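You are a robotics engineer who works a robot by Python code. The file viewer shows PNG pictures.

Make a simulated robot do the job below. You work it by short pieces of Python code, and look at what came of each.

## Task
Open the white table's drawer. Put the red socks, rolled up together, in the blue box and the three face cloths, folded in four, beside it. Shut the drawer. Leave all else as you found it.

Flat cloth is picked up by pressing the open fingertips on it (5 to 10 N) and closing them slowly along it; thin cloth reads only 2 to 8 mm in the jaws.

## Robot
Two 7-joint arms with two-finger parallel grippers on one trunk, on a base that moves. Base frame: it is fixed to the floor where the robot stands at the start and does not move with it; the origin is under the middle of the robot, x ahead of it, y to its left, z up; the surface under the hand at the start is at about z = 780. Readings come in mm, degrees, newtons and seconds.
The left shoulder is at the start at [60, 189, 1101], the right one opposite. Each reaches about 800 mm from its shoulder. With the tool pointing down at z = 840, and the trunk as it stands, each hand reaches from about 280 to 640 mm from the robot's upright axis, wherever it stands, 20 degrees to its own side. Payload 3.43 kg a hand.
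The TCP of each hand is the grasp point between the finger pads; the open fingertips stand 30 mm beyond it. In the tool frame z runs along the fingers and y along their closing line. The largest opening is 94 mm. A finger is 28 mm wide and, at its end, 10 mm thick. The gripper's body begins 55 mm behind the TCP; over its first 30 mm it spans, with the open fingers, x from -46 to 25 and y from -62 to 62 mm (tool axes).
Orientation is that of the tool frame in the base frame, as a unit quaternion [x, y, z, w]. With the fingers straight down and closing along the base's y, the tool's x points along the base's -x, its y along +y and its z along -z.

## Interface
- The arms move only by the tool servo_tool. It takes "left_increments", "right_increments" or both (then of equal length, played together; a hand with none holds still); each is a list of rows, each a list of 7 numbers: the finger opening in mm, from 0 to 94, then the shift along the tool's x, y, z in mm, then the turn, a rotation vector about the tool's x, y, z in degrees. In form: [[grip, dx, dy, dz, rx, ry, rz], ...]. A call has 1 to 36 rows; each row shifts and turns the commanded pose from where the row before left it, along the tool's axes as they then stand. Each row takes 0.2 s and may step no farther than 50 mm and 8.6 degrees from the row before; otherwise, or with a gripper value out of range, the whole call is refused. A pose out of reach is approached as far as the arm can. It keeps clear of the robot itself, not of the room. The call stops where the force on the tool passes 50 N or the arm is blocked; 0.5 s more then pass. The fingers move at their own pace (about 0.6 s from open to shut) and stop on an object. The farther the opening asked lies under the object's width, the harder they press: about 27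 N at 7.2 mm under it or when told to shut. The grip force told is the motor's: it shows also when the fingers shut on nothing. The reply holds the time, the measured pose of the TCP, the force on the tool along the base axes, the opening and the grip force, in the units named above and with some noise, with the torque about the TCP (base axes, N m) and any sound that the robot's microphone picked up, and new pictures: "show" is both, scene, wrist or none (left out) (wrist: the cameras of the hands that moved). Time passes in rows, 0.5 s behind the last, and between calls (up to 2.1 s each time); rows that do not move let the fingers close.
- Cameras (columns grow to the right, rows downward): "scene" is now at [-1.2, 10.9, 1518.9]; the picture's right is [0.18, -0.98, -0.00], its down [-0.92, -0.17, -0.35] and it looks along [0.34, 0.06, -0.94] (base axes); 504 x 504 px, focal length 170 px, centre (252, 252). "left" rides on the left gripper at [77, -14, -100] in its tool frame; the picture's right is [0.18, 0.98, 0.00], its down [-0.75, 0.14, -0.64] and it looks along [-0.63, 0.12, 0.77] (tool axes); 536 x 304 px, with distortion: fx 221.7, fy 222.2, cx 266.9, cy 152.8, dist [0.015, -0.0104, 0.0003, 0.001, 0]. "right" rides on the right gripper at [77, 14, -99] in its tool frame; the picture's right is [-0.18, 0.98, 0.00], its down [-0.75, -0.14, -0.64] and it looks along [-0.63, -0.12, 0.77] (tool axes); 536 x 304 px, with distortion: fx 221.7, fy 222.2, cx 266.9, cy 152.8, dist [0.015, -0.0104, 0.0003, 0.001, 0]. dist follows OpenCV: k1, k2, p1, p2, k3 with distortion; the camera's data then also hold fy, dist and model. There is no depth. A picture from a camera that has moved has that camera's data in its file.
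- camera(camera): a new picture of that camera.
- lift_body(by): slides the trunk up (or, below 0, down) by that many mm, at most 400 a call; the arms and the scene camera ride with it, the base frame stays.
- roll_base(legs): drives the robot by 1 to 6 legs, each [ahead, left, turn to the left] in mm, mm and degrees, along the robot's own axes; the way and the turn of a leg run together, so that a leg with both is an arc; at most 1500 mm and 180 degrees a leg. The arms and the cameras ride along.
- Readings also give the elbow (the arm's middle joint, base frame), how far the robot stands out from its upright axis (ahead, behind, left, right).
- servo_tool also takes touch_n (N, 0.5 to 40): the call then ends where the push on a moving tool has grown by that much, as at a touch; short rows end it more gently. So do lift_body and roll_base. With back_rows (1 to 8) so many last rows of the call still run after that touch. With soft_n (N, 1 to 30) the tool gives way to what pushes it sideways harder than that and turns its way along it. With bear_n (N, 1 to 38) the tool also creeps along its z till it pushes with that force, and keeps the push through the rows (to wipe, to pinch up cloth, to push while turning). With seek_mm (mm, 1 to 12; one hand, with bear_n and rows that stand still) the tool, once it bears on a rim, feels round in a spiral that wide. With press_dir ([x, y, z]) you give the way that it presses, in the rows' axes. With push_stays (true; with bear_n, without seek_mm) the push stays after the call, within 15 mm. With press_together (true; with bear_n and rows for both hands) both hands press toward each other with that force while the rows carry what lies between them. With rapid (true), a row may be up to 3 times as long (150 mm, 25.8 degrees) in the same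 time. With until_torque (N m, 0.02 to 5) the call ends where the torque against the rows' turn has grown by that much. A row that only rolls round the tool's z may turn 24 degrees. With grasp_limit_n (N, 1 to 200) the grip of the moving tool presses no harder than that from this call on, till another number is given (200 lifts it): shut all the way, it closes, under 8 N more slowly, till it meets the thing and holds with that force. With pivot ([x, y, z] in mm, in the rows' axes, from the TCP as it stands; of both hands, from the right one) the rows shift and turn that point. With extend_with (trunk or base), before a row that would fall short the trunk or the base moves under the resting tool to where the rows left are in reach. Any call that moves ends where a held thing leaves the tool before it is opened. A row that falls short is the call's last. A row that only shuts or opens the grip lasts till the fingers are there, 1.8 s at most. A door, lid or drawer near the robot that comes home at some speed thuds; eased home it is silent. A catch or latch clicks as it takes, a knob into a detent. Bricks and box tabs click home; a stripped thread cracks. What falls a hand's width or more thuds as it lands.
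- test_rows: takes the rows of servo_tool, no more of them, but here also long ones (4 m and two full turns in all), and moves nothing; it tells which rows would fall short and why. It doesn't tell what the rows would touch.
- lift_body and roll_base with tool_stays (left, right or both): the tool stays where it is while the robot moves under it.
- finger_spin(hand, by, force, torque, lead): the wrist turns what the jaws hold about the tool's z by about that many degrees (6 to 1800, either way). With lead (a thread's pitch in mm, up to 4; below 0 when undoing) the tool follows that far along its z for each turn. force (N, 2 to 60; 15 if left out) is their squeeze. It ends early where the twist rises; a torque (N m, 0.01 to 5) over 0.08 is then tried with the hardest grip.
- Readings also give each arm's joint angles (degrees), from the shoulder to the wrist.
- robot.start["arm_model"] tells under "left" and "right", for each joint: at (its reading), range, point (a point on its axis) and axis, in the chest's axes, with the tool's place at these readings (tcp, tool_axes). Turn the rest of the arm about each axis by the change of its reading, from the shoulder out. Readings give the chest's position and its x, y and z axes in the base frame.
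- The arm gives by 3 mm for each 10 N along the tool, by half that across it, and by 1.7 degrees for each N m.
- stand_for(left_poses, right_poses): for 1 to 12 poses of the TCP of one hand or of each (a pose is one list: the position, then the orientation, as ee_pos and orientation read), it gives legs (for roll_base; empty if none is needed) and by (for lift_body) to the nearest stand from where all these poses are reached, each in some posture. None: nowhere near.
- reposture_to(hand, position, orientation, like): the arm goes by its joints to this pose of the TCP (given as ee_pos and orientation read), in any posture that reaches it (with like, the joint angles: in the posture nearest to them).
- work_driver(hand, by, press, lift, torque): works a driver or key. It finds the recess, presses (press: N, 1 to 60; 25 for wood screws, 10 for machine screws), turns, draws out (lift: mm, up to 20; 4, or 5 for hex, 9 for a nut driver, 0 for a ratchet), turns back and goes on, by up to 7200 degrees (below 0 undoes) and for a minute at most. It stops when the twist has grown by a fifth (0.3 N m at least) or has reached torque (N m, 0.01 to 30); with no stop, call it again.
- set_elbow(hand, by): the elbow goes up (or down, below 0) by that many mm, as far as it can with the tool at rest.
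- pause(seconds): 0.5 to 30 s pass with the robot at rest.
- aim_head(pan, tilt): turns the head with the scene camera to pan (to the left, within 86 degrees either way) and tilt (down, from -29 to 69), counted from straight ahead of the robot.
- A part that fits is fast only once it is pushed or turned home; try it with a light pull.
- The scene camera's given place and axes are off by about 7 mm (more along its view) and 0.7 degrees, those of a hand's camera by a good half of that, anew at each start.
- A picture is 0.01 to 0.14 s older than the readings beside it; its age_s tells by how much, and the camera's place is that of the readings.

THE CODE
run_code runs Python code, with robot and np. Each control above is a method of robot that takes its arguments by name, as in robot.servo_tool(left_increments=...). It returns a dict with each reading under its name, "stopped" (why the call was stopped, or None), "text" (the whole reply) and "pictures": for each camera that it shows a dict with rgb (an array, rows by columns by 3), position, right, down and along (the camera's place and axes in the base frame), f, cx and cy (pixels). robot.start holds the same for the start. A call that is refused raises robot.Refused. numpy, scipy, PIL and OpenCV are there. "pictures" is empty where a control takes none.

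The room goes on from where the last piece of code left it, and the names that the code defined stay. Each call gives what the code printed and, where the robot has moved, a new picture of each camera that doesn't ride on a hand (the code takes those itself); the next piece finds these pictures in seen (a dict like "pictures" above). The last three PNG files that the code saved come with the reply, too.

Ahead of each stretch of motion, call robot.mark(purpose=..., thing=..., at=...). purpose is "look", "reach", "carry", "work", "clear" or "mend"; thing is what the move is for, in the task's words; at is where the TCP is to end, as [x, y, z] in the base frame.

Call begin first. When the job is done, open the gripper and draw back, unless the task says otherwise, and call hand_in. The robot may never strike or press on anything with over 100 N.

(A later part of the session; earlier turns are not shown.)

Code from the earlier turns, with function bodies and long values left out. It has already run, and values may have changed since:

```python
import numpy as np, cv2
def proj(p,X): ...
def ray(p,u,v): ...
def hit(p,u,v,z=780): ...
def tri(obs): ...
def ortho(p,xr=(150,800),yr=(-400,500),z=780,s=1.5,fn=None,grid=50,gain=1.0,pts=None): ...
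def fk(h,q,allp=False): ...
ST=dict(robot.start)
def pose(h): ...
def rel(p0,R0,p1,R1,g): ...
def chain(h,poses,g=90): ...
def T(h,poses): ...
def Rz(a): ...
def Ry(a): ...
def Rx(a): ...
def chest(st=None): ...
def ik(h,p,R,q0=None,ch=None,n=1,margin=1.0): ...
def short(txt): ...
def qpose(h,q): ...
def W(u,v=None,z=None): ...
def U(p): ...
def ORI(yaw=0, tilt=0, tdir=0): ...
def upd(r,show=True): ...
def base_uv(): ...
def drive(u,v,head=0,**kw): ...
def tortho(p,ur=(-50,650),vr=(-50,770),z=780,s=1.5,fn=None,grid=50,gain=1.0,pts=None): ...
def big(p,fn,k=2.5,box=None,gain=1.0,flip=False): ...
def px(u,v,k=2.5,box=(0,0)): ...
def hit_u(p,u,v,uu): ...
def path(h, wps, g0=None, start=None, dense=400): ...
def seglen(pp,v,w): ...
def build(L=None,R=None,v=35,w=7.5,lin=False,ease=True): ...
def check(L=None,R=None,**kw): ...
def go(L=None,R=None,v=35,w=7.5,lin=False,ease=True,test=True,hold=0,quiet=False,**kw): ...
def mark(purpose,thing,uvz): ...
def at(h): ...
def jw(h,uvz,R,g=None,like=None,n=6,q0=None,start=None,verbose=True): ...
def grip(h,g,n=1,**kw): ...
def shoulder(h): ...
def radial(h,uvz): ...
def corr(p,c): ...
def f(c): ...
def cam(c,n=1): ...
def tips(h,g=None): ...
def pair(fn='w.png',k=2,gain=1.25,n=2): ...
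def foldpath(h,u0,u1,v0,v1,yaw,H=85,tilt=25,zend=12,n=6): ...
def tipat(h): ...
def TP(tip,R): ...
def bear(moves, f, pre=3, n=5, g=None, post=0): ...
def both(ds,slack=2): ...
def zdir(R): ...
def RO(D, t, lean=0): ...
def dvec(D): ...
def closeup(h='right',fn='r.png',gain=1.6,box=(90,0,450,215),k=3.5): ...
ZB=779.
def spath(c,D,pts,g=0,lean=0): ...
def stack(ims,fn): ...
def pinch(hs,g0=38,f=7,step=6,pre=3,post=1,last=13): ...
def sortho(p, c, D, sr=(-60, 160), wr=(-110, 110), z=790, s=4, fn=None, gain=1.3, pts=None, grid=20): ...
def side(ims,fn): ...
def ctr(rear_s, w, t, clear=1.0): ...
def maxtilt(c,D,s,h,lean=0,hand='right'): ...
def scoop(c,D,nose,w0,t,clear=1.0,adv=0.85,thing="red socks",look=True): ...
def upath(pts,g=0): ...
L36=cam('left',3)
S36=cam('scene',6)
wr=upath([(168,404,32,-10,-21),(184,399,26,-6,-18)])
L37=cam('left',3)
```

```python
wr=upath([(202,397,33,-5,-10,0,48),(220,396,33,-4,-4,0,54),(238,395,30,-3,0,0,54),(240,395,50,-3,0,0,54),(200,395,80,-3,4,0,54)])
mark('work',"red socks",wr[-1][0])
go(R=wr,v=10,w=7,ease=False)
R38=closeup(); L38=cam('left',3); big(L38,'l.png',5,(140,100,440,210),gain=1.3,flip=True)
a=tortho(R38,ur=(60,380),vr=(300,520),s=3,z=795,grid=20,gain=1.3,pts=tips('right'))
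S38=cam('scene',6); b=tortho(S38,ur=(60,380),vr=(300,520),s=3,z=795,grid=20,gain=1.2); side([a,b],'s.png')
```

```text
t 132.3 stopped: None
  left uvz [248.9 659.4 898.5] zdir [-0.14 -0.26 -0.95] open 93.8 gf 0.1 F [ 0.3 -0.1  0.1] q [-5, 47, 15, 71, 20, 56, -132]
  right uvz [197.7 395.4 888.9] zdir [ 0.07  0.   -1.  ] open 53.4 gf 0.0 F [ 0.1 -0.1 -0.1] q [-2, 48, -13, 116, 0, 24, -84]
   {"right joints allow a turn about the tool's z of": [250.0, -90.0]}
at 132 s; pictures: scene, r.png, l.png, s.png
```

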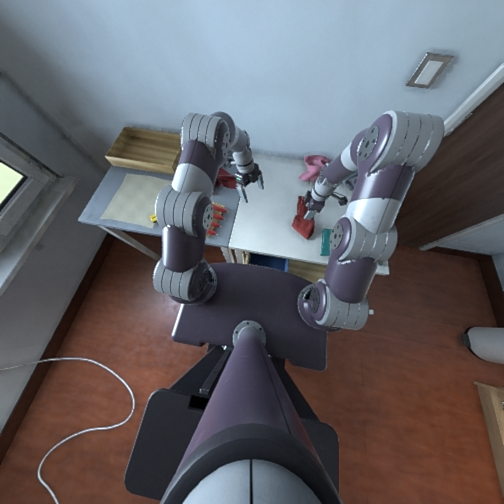

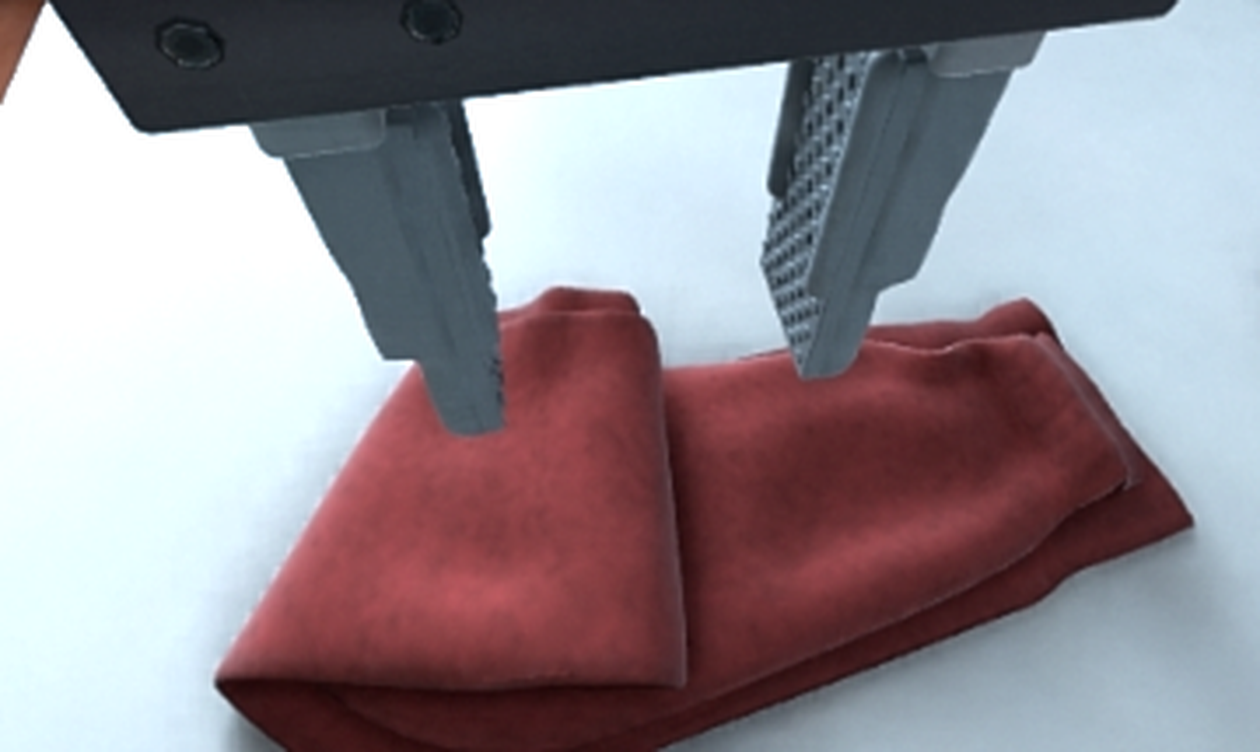

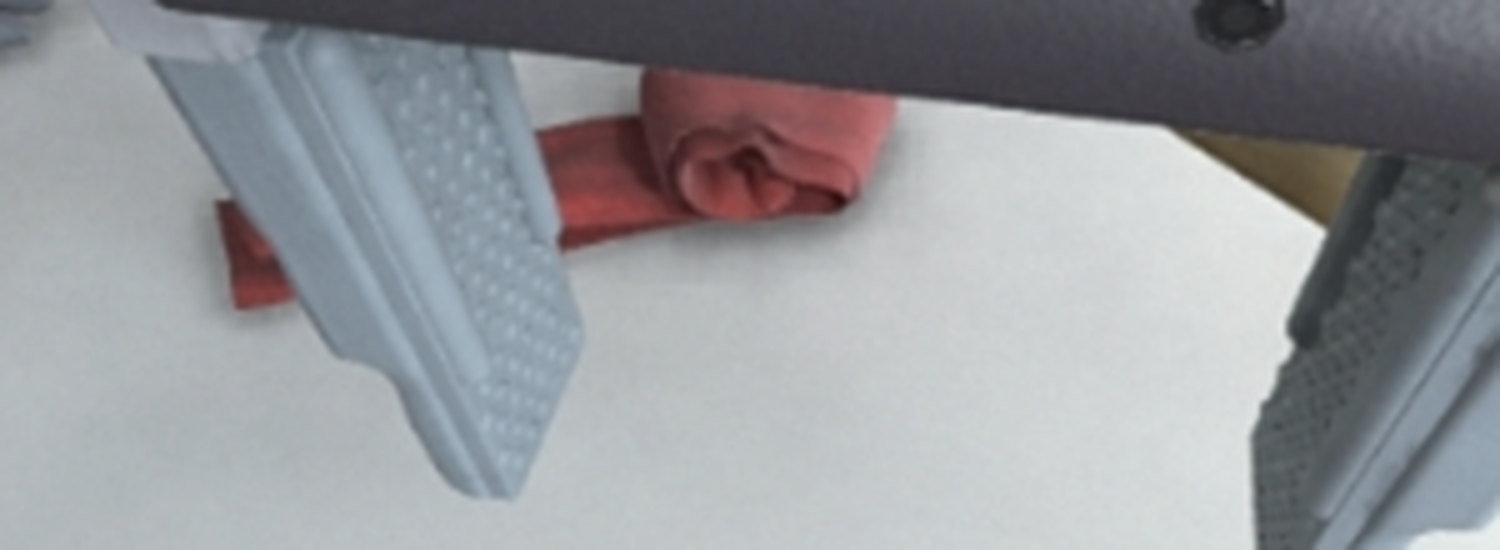

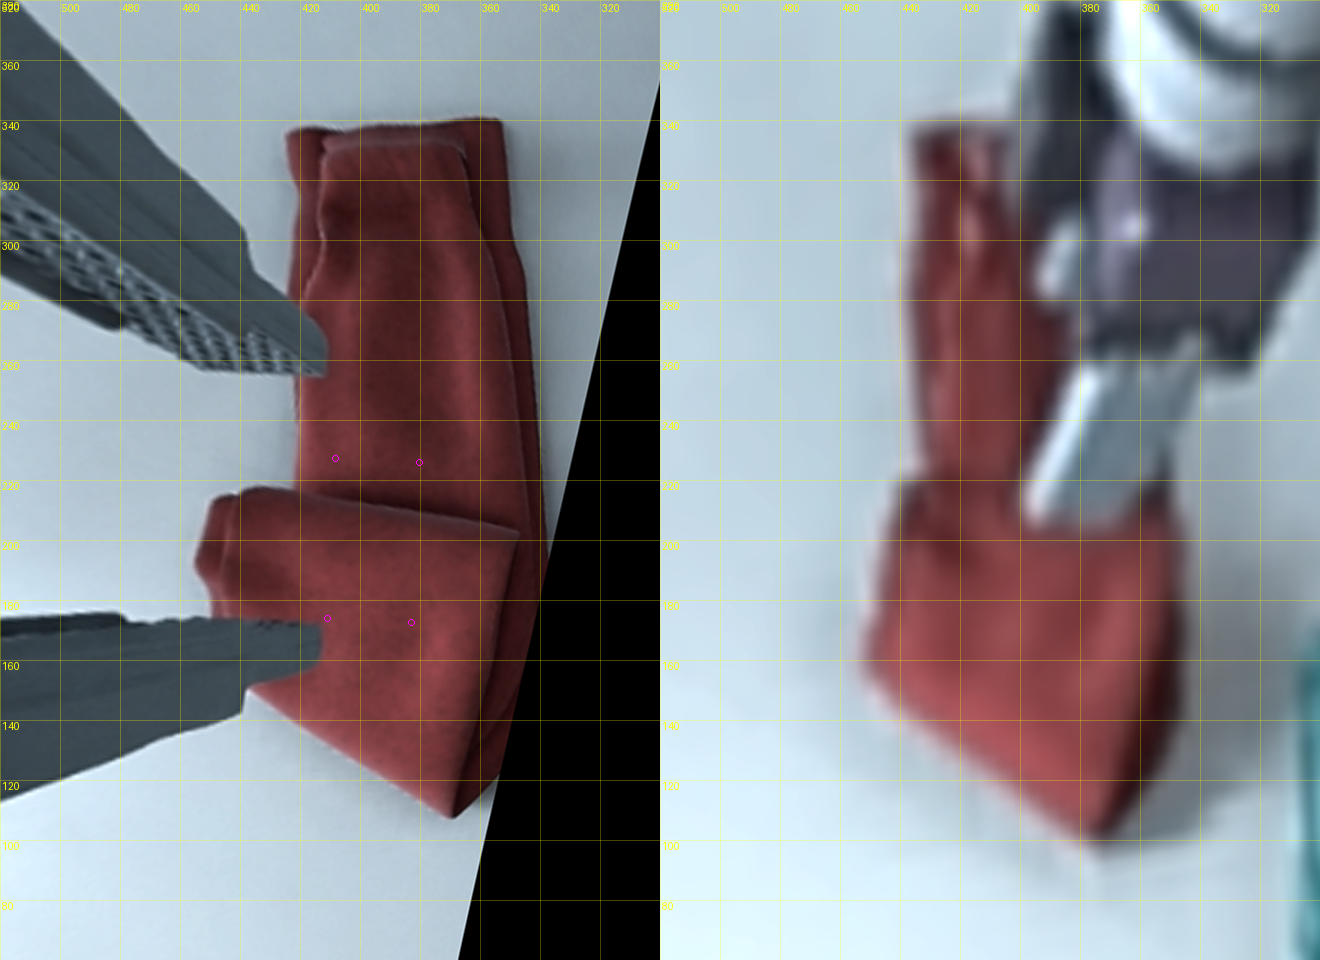

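```python
C3=np.array([0,428.,0]); D3=-8
c3=np.array([163,403.,0])
R39=scoop(c3,D3,0,44,27,clear=8)
print(tipat('right'))
```

```text
t 136.1 stopped: None
  left uvz [248.6 659.5 898.7] zdir [-0.14 -0.26 -0.95] open 93.8 gf 0.0 F [ 0.6  0.1 -0.1] q [-5, 47, 16, 70, 19, 56, -132]
  right uvz [174.9 401.2 823.6] zdir [ 0.45 -0.06 -0.89] open 7.5 gf 20.2 F [-0.1 -0.4  0.5] q [-7, -4, 91, 67, -93, 6, 16]
   {"right joints allow a turn about the tool's z of": [180.0, -260.0]}
[188.38402302 399.37818059 796.85639703]
at 137 s; pictures: scene, l.png, r.png
```

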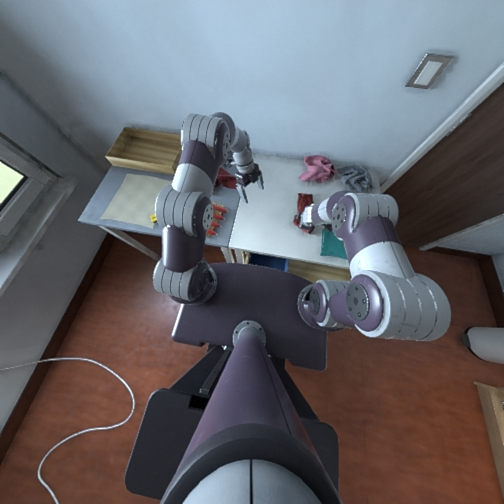

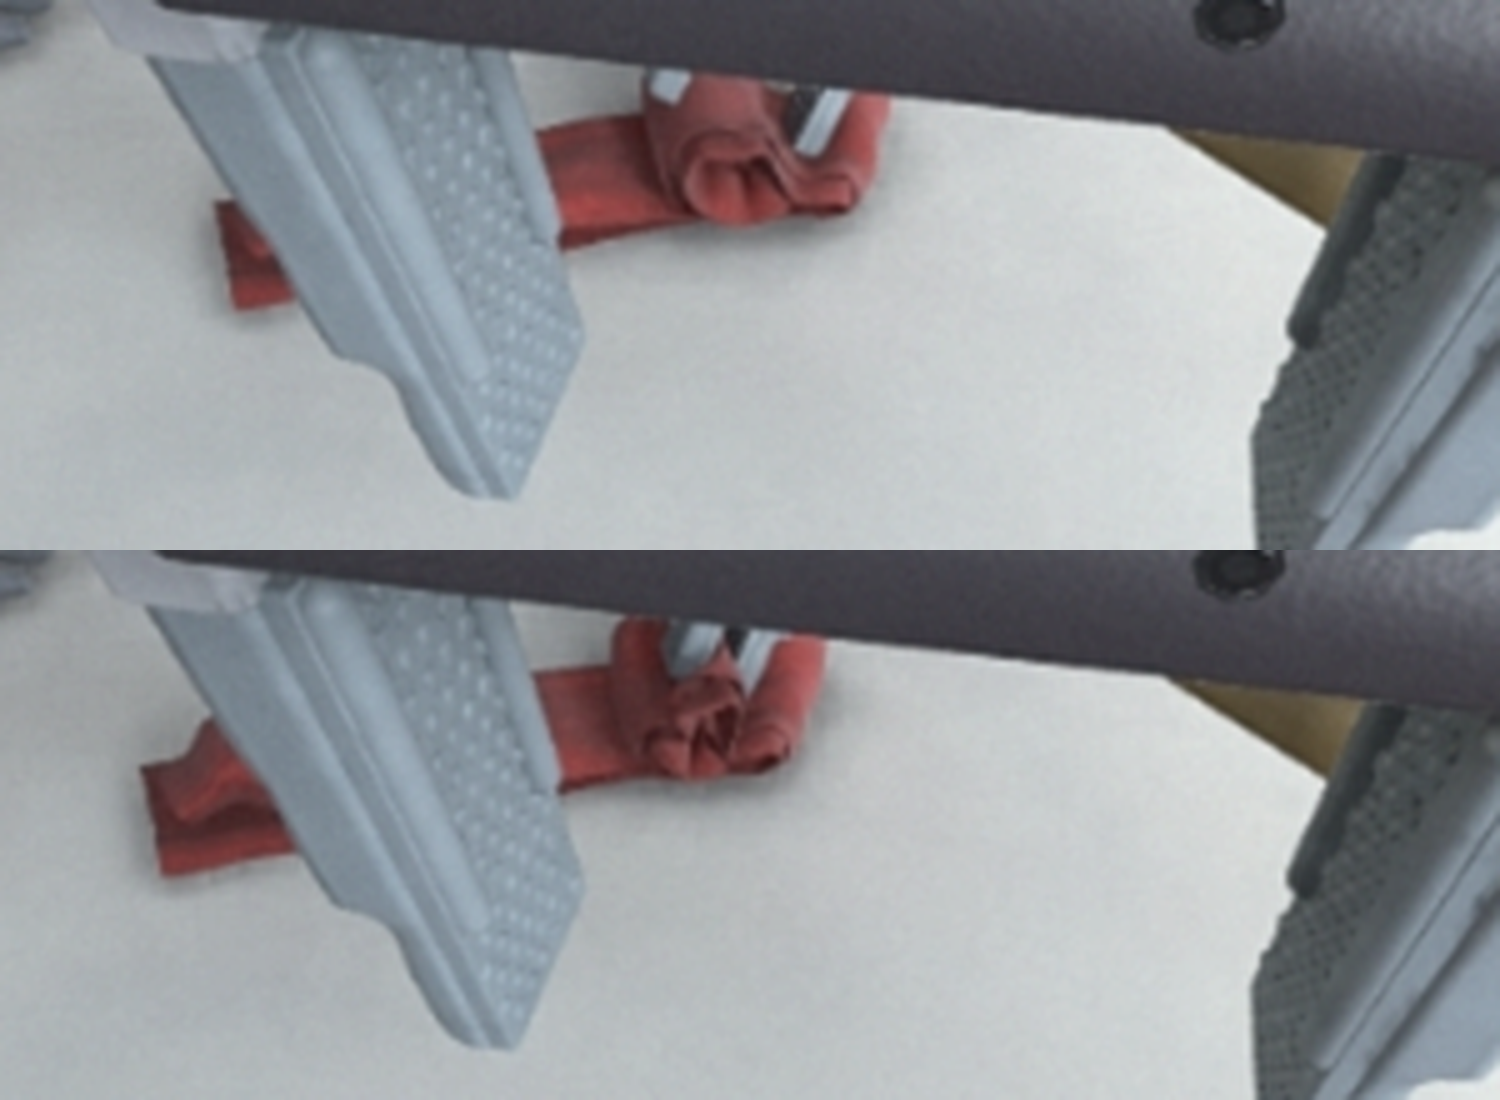

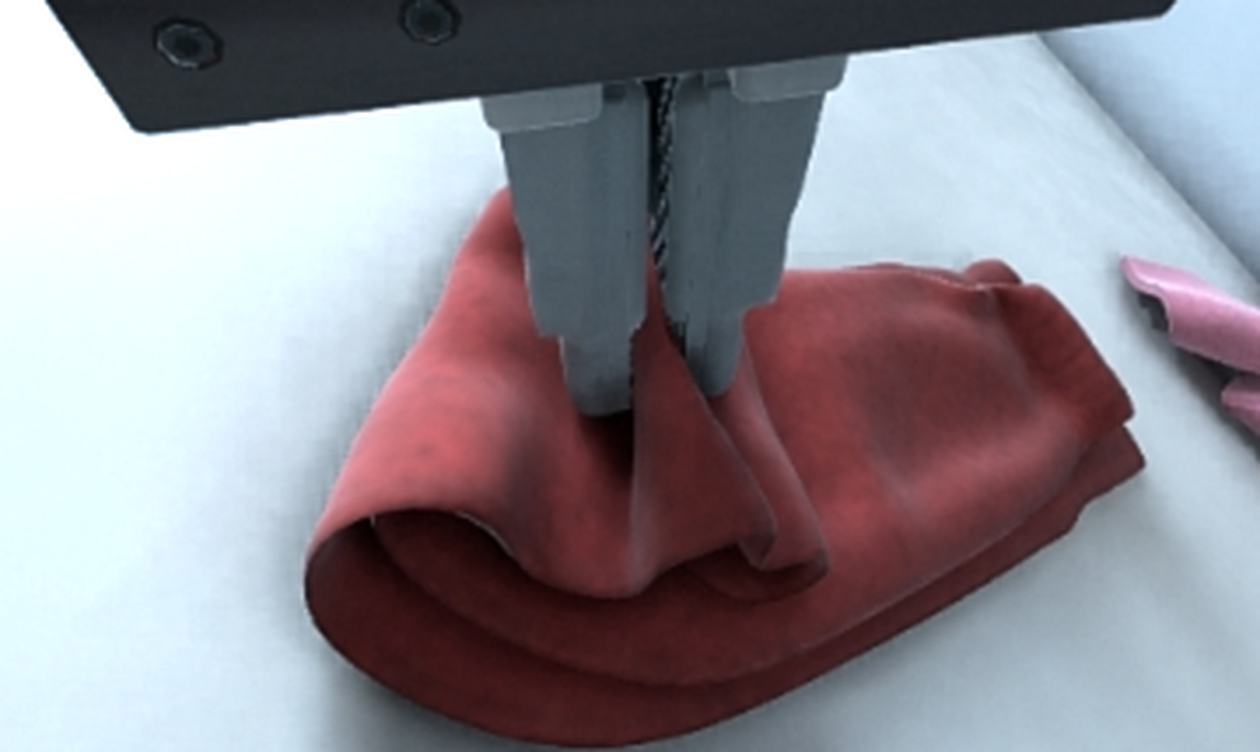

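```python
wr=upath([(184,399,32,-7,17),(170,398,46,-5,2)])
OBS=ORI(-105,20,-100); pobs=np.array([215,610,905.])
mark('work',"red socks",wr[-1][0])
go(R=wr,L=[(pobs,OBS,94)],v=12,w=6)
R40=closeup(); L40=cam('left',3); big(L40,'l.png',4,(100,50,450,210),gain=1.3,flip=True)
```

```text
t 139.5 stopped: None
  left uvz [215.  609.8 904.6] zdir [-0.06 -0.34 -0.94] open 93.8 gf 0.1 F [ 0.3 -0.1  0.1] q [-10, 37, 19, 83, 29, 44, -117]
  right uvz [168.8 398.1 855.3] zdir [ 0.04 -0.   -1.  ] open 7.5 gf 19.4 F [ 0.3 -0.  -0.1] q [-3, 50, -11, 120, -1, 18, -80]
   {"left joints allow a turn about the tool's z of": [50.0, -290.0], "right joints allow a turn about the tool's z of": [250.0, -90.0]}
at 140 s; pictures: scene, r.png, l.png
```

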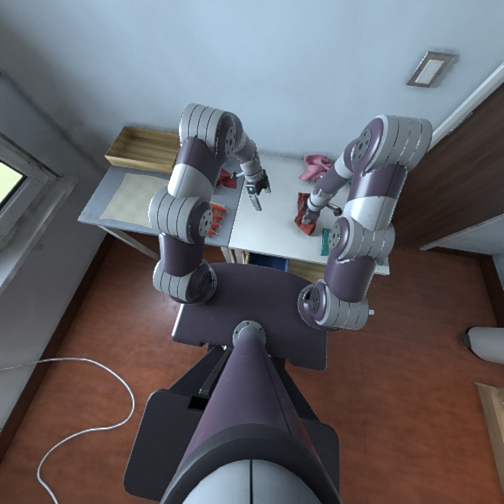

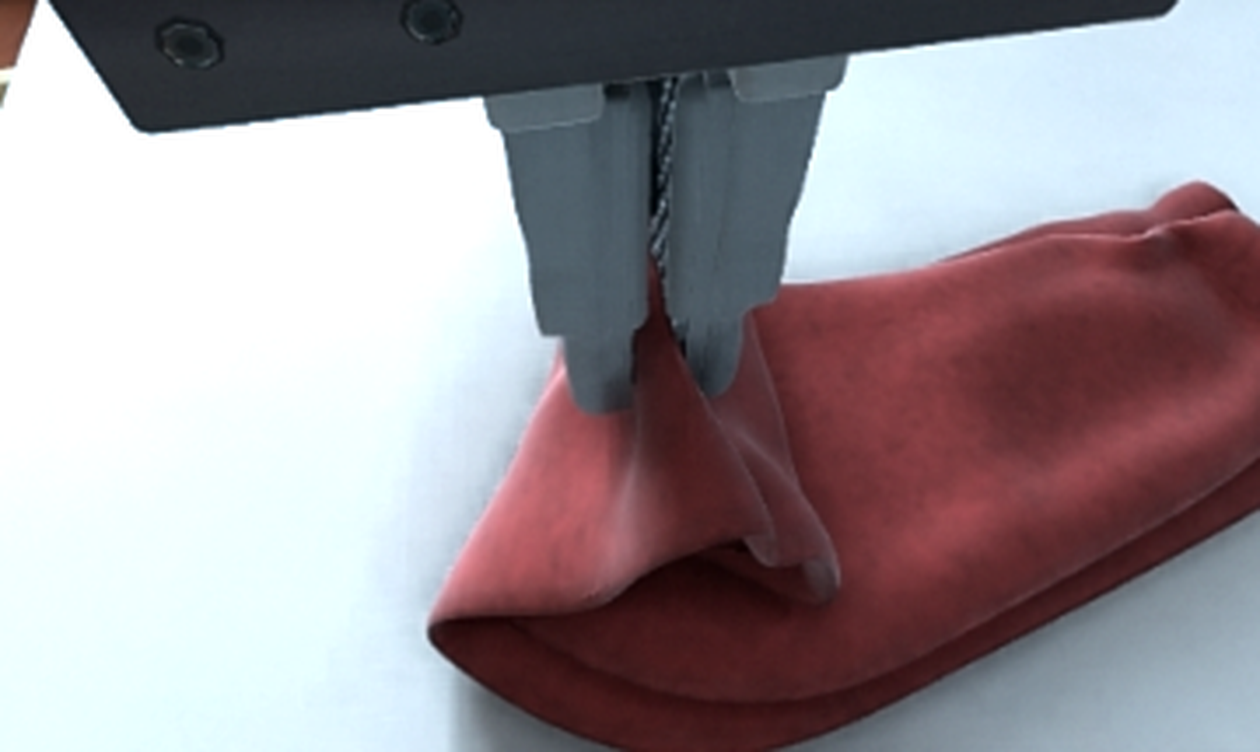

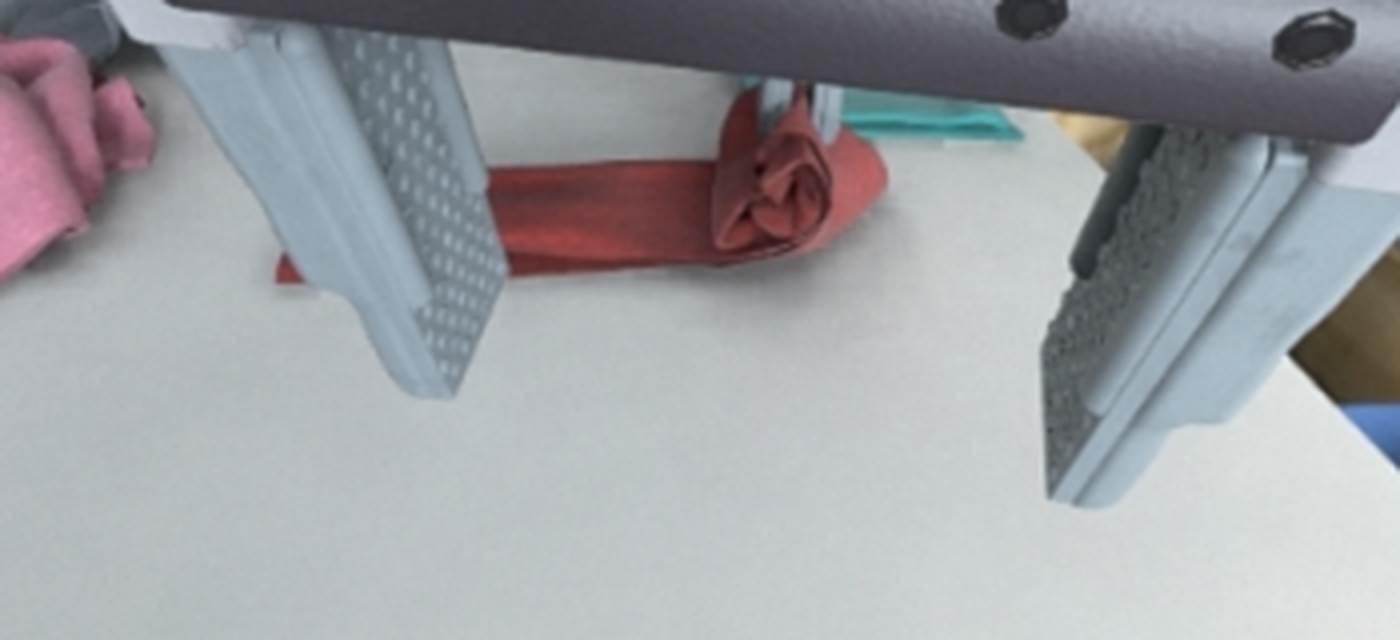

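```python
wr=upath([(152,398,50,-3,-12),(166,397,46,-1,-20),(186,396,38,0,-18),(200,396,33,0,-15)])
mark('work',"red socks",wr[-1][0])
go(R=wr,v=10,w=6,quiet=True)
a=big(cam('left',2),'_a.jpg',4,(100,90,450,210),gain=1.3,flip=True)
wr=upath([(219,396,38,0,-9,0,50),(238,396,38,0,-3,0,58),(254,396,35,0,0,0,58),(256,396,56,0,0,0,58),(215,396,85,0,4,0,58)])
go(R=wr,v=10,w=7,ease=False)
R41=closeup(); b=big(cam('left',3),'_b.jpg',4,(100,90,450,210),gain=1.3,flip=True); stack([a,b],'l.png')
a=tortho(R41,ur=(80,400),vr=(300,520),s=3,z=795,grid=20,gain=1.3,pts=tips('right'))
S41=cam('scene',6); b=tortho(S41,ur=(80,400),vr=(300,520),s=3,z=795,grid=20,gain=1.2); side([a,b],'s.png')
```

```text
t 145.0 stopped: None
  left uvz [214.8 609.9 904.7] zdir [-0.06 -0.34 -0.94] open 93.8 gf 0.0 F [ 0.2 -0.3  0.3] q [-10, 37, 19, 83, 29, 44, -117]
  right uvz [212.5 395.7 894. ] zdir [ 0.07  0.   -1.  ] open 56.4 gf 0.0 F [-0.   0.1  0. ] q [-2, 48, -12, 112, 0, 27, -88]
   {"right joints allow a turn about the tool's z of": [260.0, -80.0]}
at 145 s; pictures: scene, r.png, l.png, s.png
```

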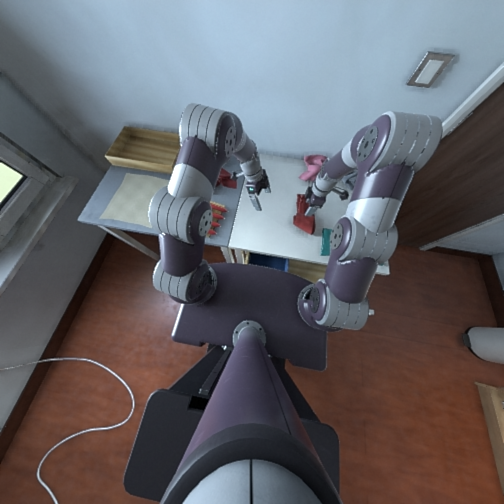

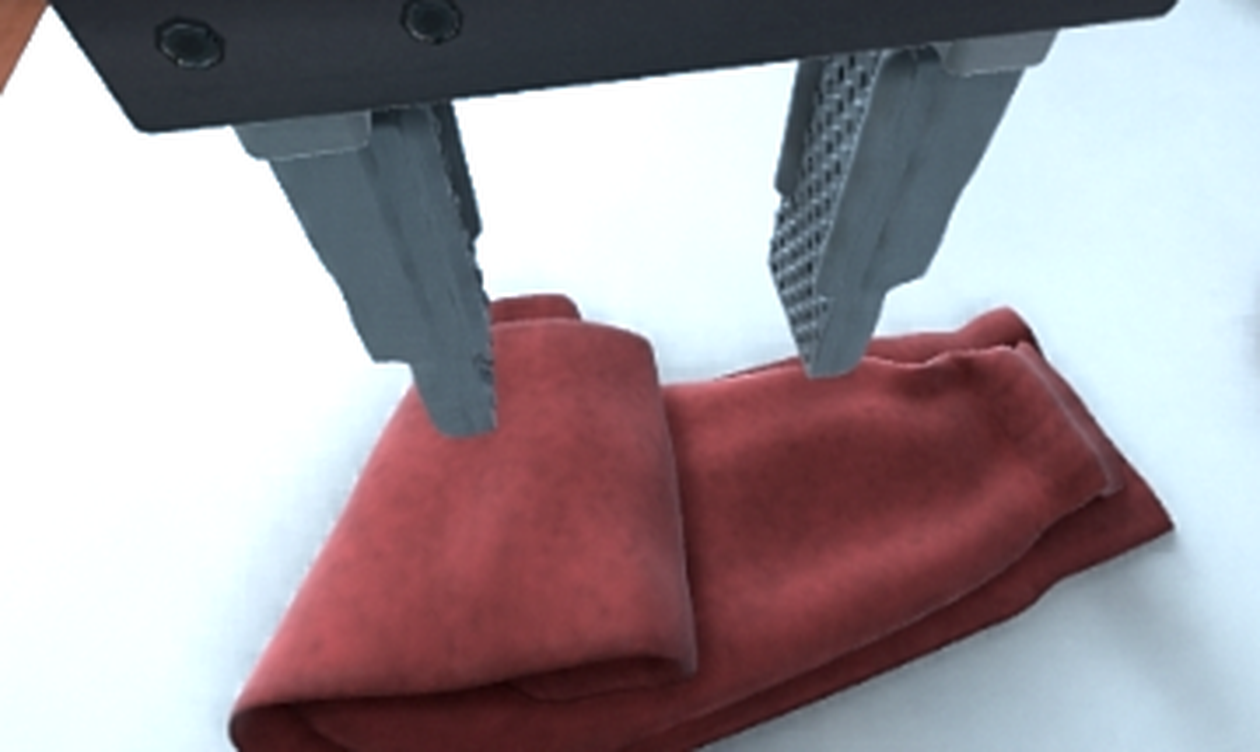

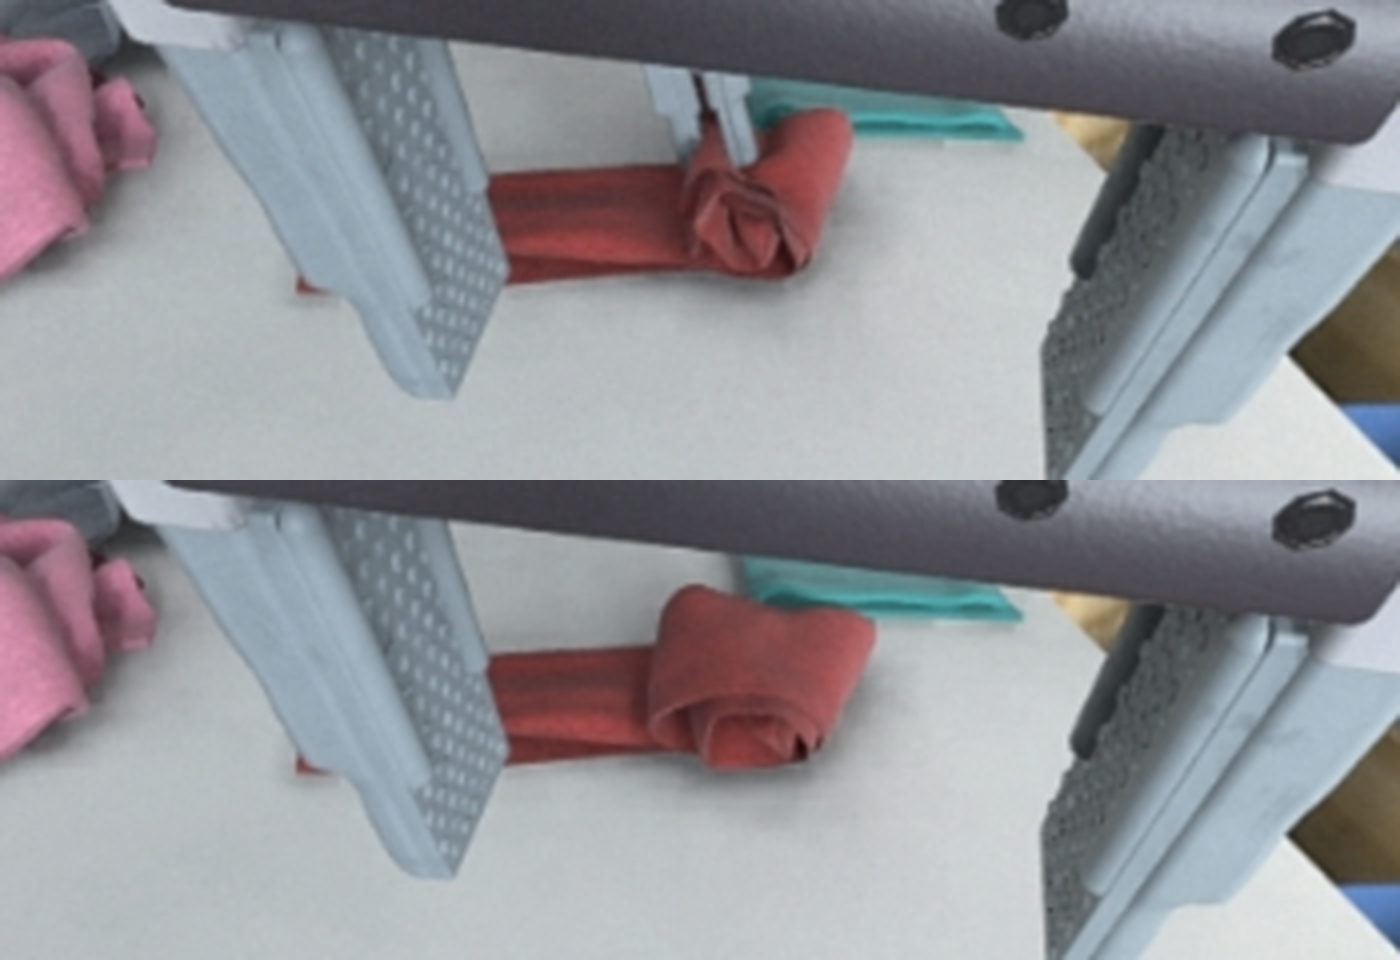

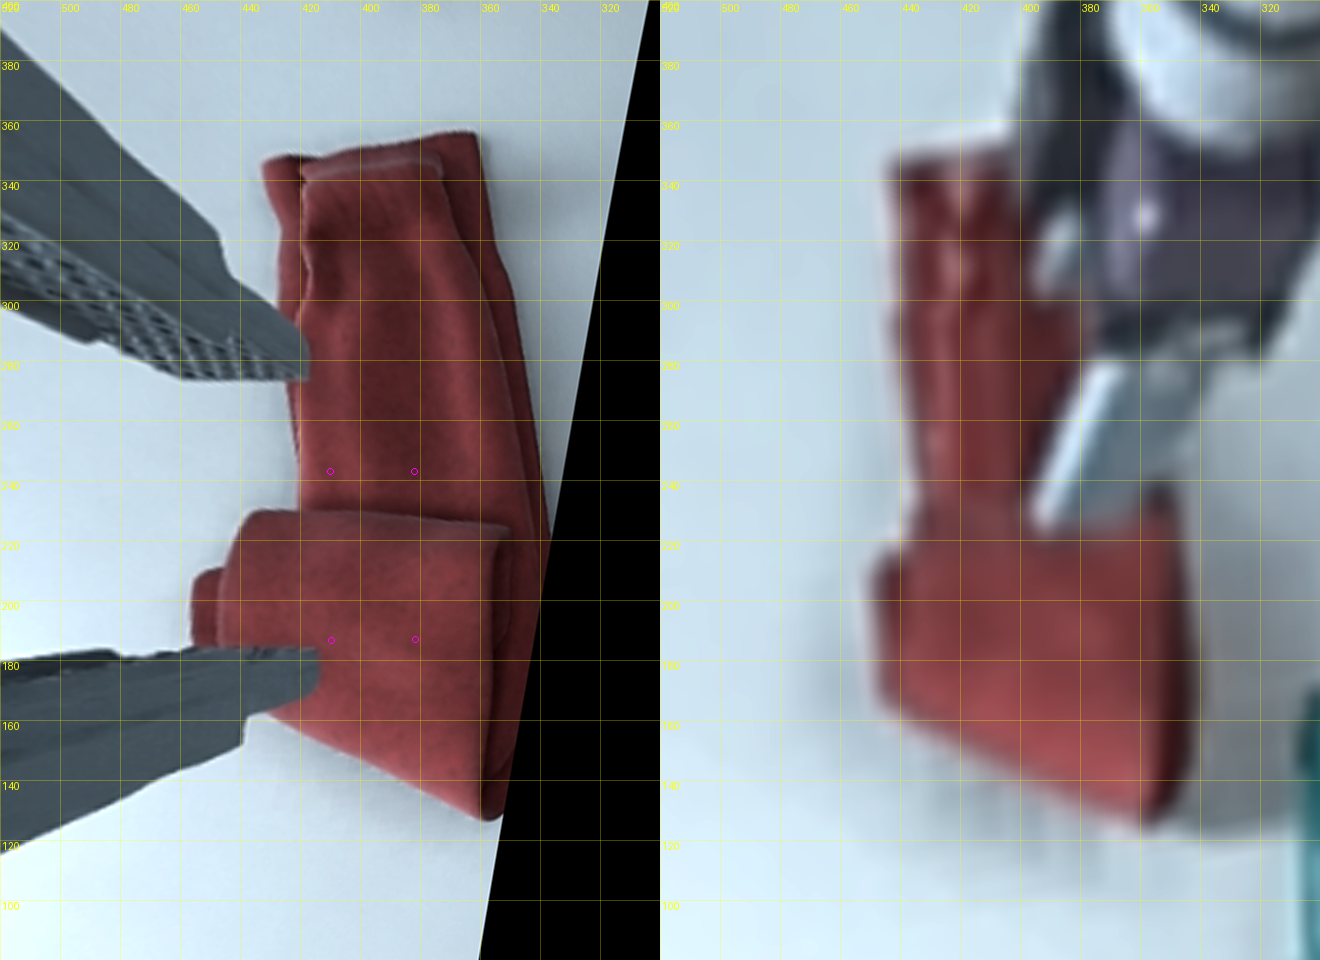

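```python
def scoop(c,D,nose,w0,t,clear=1.0,adv=0.85,wend=16,thing="red socks"):
    s0,h0=ctr(nose-4,w0,t,clear)
    wr=spath(c,D,[(s0-10,h0+40,t-5,w0),(s0,h0,t,w0)])
    mark('reach',thing,wr[-1][0]); go(R=wr,v=18,quiet=True)
    a=big(cam('left',2),'_a.jpg',4,(100,90,450,210),gain=1.3,flip=True)
    pts=[]
    ws=np.linspace(w0,wend+6,int(round((w0-wend-6)/8))+1)[1:]
    for w in ws:
        s,h=ctr(nose-4+(w0-w)*np.cos(np.radians(t))*adv,w,t,clear); pts.append((s,h,t,w))
    s,h=ctr(nose-4+(w0-wend)*np.cos(np.radians(t))*adv,wend,t,clear+3); pts.append((s,h,t,0))
    wr=spath(c,D,pts); mark('work',thing,wr[-1][0])
    go(R=wr,v=5.5,lin=True,ease=False,hold=1)
    b=big(cam('left',2),'_b.jpg',4,(100,90,450,210),gain=1.3,flip=True); stack([a,b],'l.png')
    return closeup()
R42=scoop(np.array([153,408.,0]),-6,0,58,21,adv=0.75,wend=16)
print(tipat('right'))
```

```text
t 150.1 stopped: None
  left uvz [214.9 610.  904.6] zdir [-0.06 -0.34 -0.94] open 93.8 gf 0.1 F [ 0.1 -0.1 -0.1] q [-10, 38, 19, 83, 29, 44, -117]
  right uvz [175.7 405.9 818.1] zdir [ 0.36 -0.03 -0.93] open 12.2 gf 25.4 F [ 0.4 -0.5  5.3] q [-6, 7, 74, 76, -71, 4, -8]
   {"right joints allow a turn about the tool's z of": [230.0, -250.0]}
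[186.61998195 404.83905557 790.1582322 ]
at 151 s; pictures: scene, l.png, r.png
```

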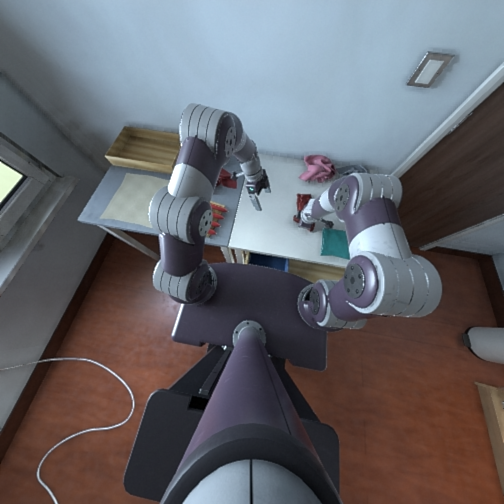

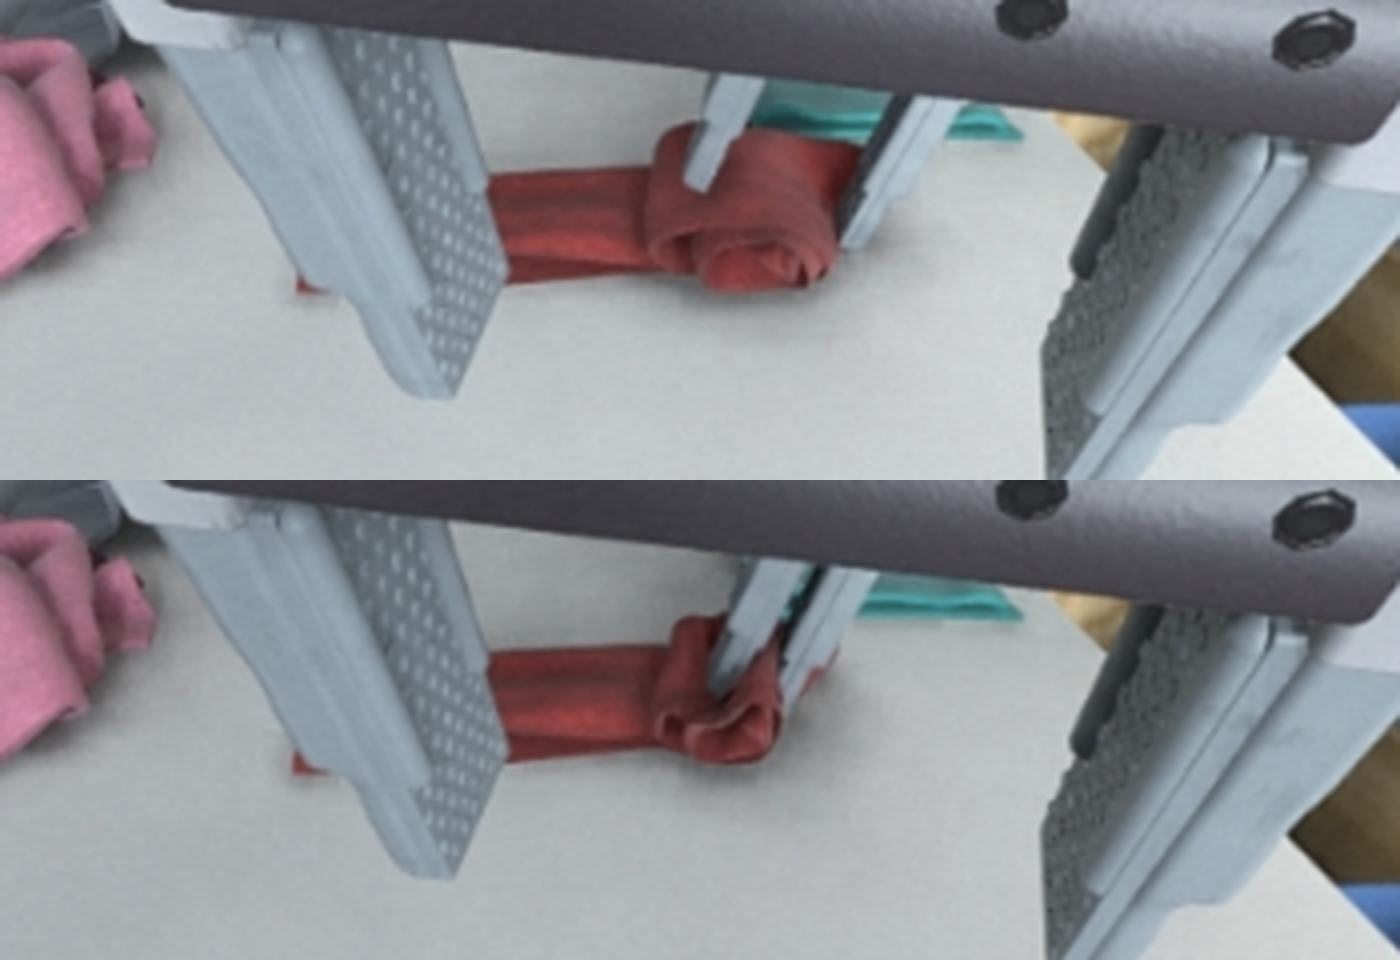

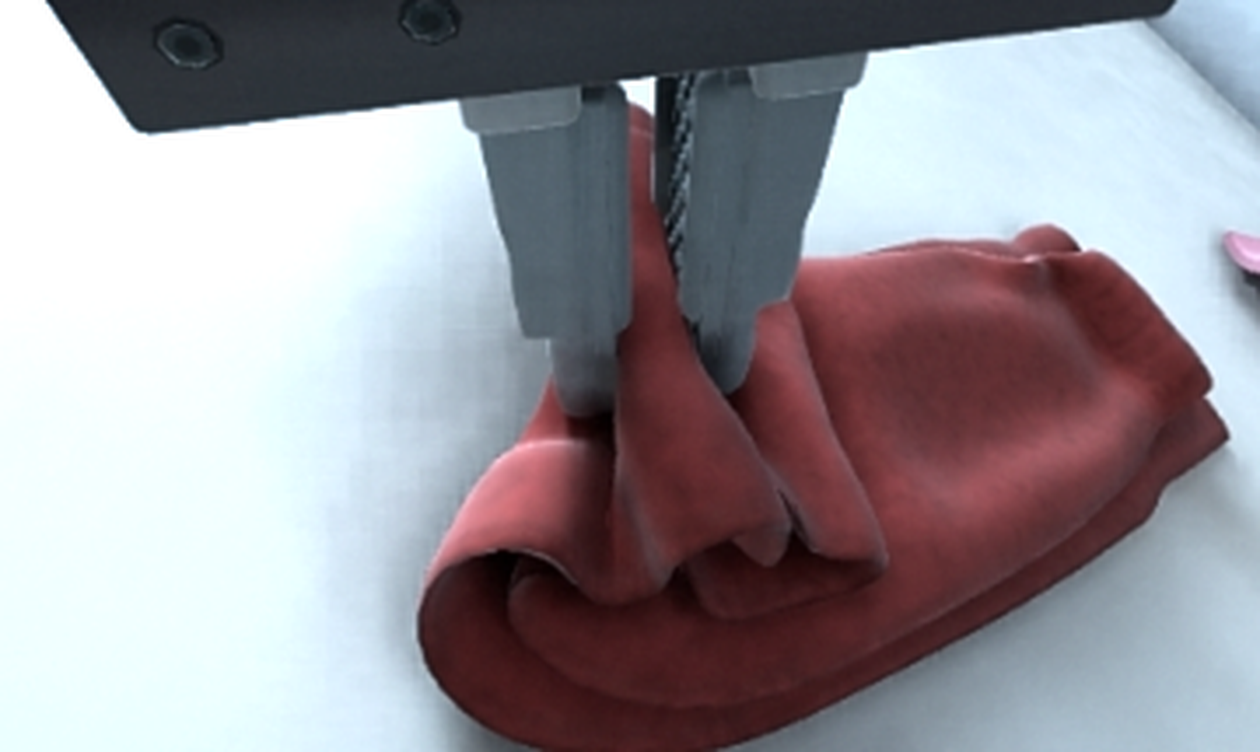

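```python
ps=cam('scene',3); big(ps,'s.png',2)
a=big(cam('left',3),'_a.jpg',4,(100,90,450,210),gain=1.3,flip=True); a.save('l.png')
pr=closeup()
print(tipat('right'),ST['right_opening'],ST['right_joint angles'])
```

```text
[186.61998195 404.83905557 790.1582322 ] 12.2 [-6.4, 7.3, 74.0, 76.2, -70.7, 4.5, -7.7]
at 151 s; pictures: s.png, l.png, r.png
```

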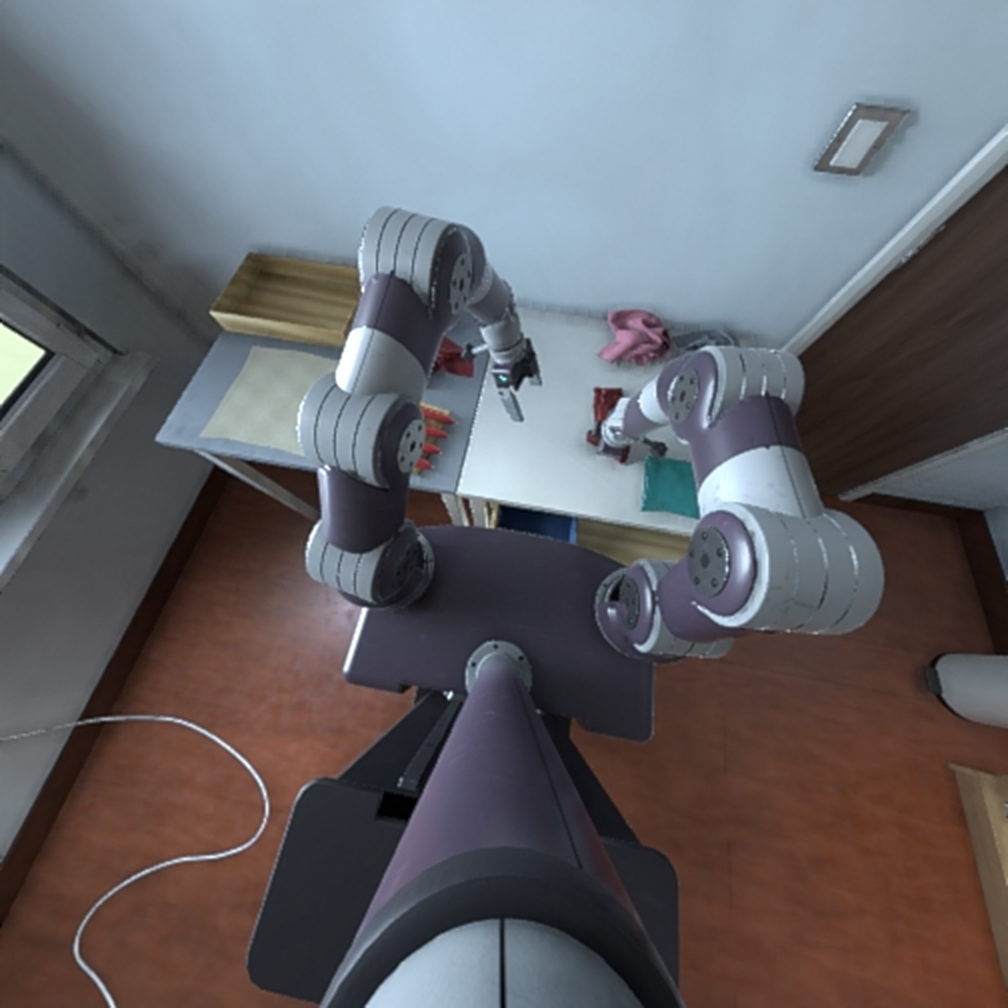

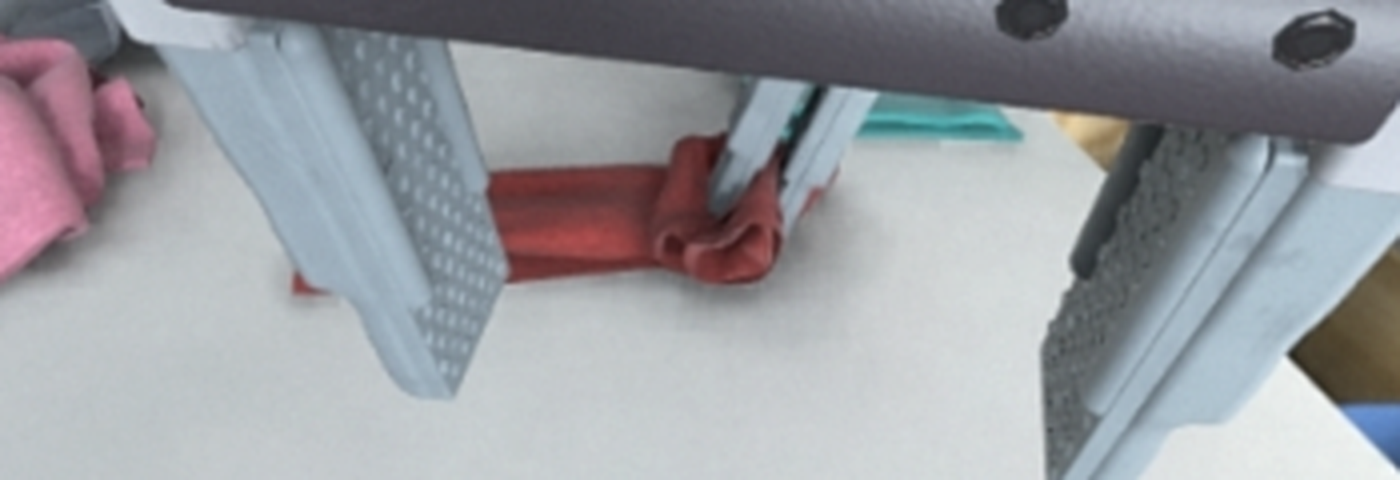

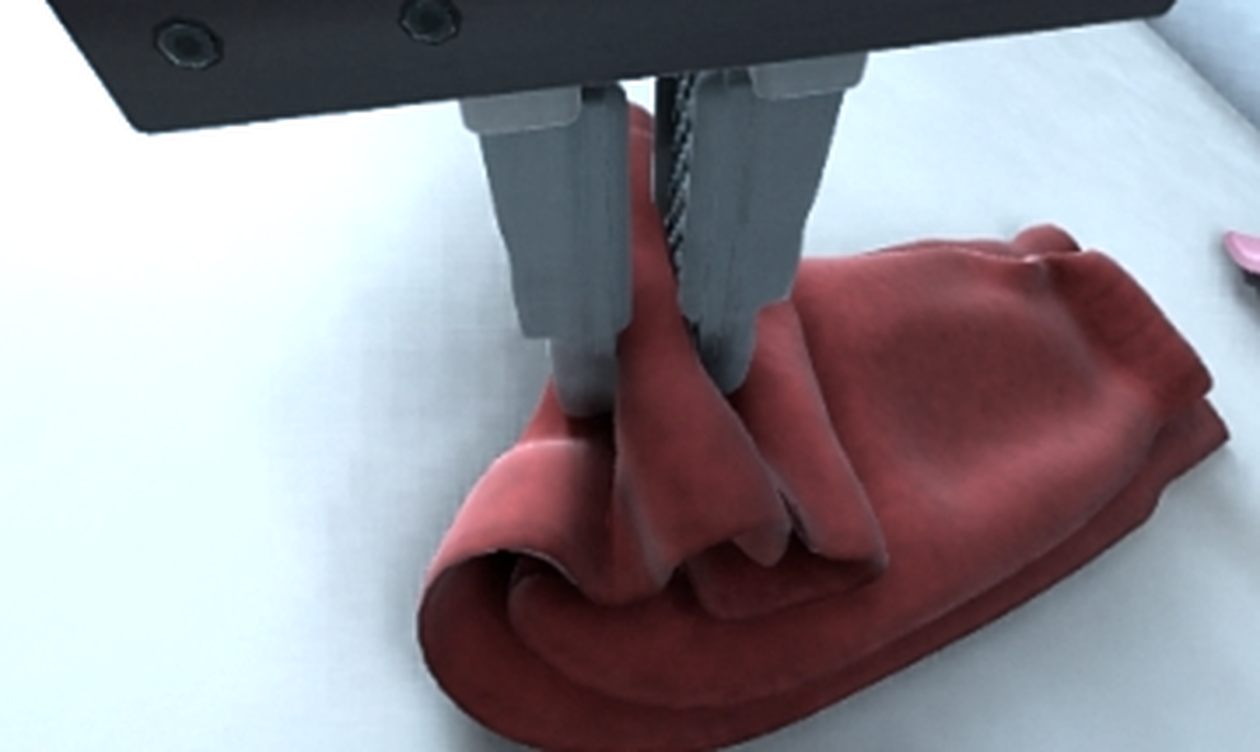

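```python
c=tipat('right')[:2]; D=-5
for s,h in((10,48),(30,52),(50,42),(60,34)): print(s,h,maxtilt(c,D,s,h))
wr=spath(c,D,[(0,30,12),(8,47,0),(28,52,-11),(48,43,-17)])
check(R=wr,v=14)
```

```text
10 48 -15
30 52 -11
50 42 -11
60 34 -9
8 rows: right hand would fall short: row 7, 8 (row 7: joint 6 at its end (1 is at the shoulder); short by 7.0 mm and 2.0 degrees; no clear posture reaches the last pose from here; it does with the base 100.0 mm ahead and 0.0 to the left; it does with the tool turned by [-4.0, -15.0, 0.0] degrees about the base axes; with extend_with the robot looks for a place from which the rows are in reach)
at 151 s; pictures: scene
```

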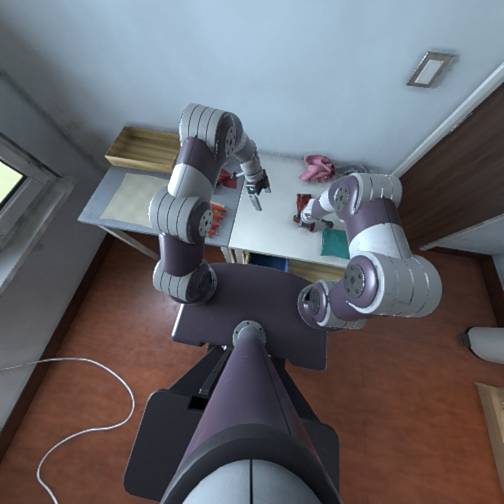

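```python
for c2,D2 in (((110,520),-50),((120,500),-45),((100,490),-40),((90,470),-30),((80,440),-20)):
    print(c2,D2,[maxtilt(c2,D2,s,h) for s,h in((10,48),(30,52),(55,38),(85,36))])
```

```text
(110, 520) -50 [-35, -33, -31, -27]
(120, 500) -45 [-31, -29, -27, -23]
(100, 490) -40 [-31, -29, -27, -23]
(90, 470) -30 [-29, -27, -25, -21]
(80, 440) -20 [-29, -27, -25, -21]
at 151 s; pictures: none, as the robot has not moved
```

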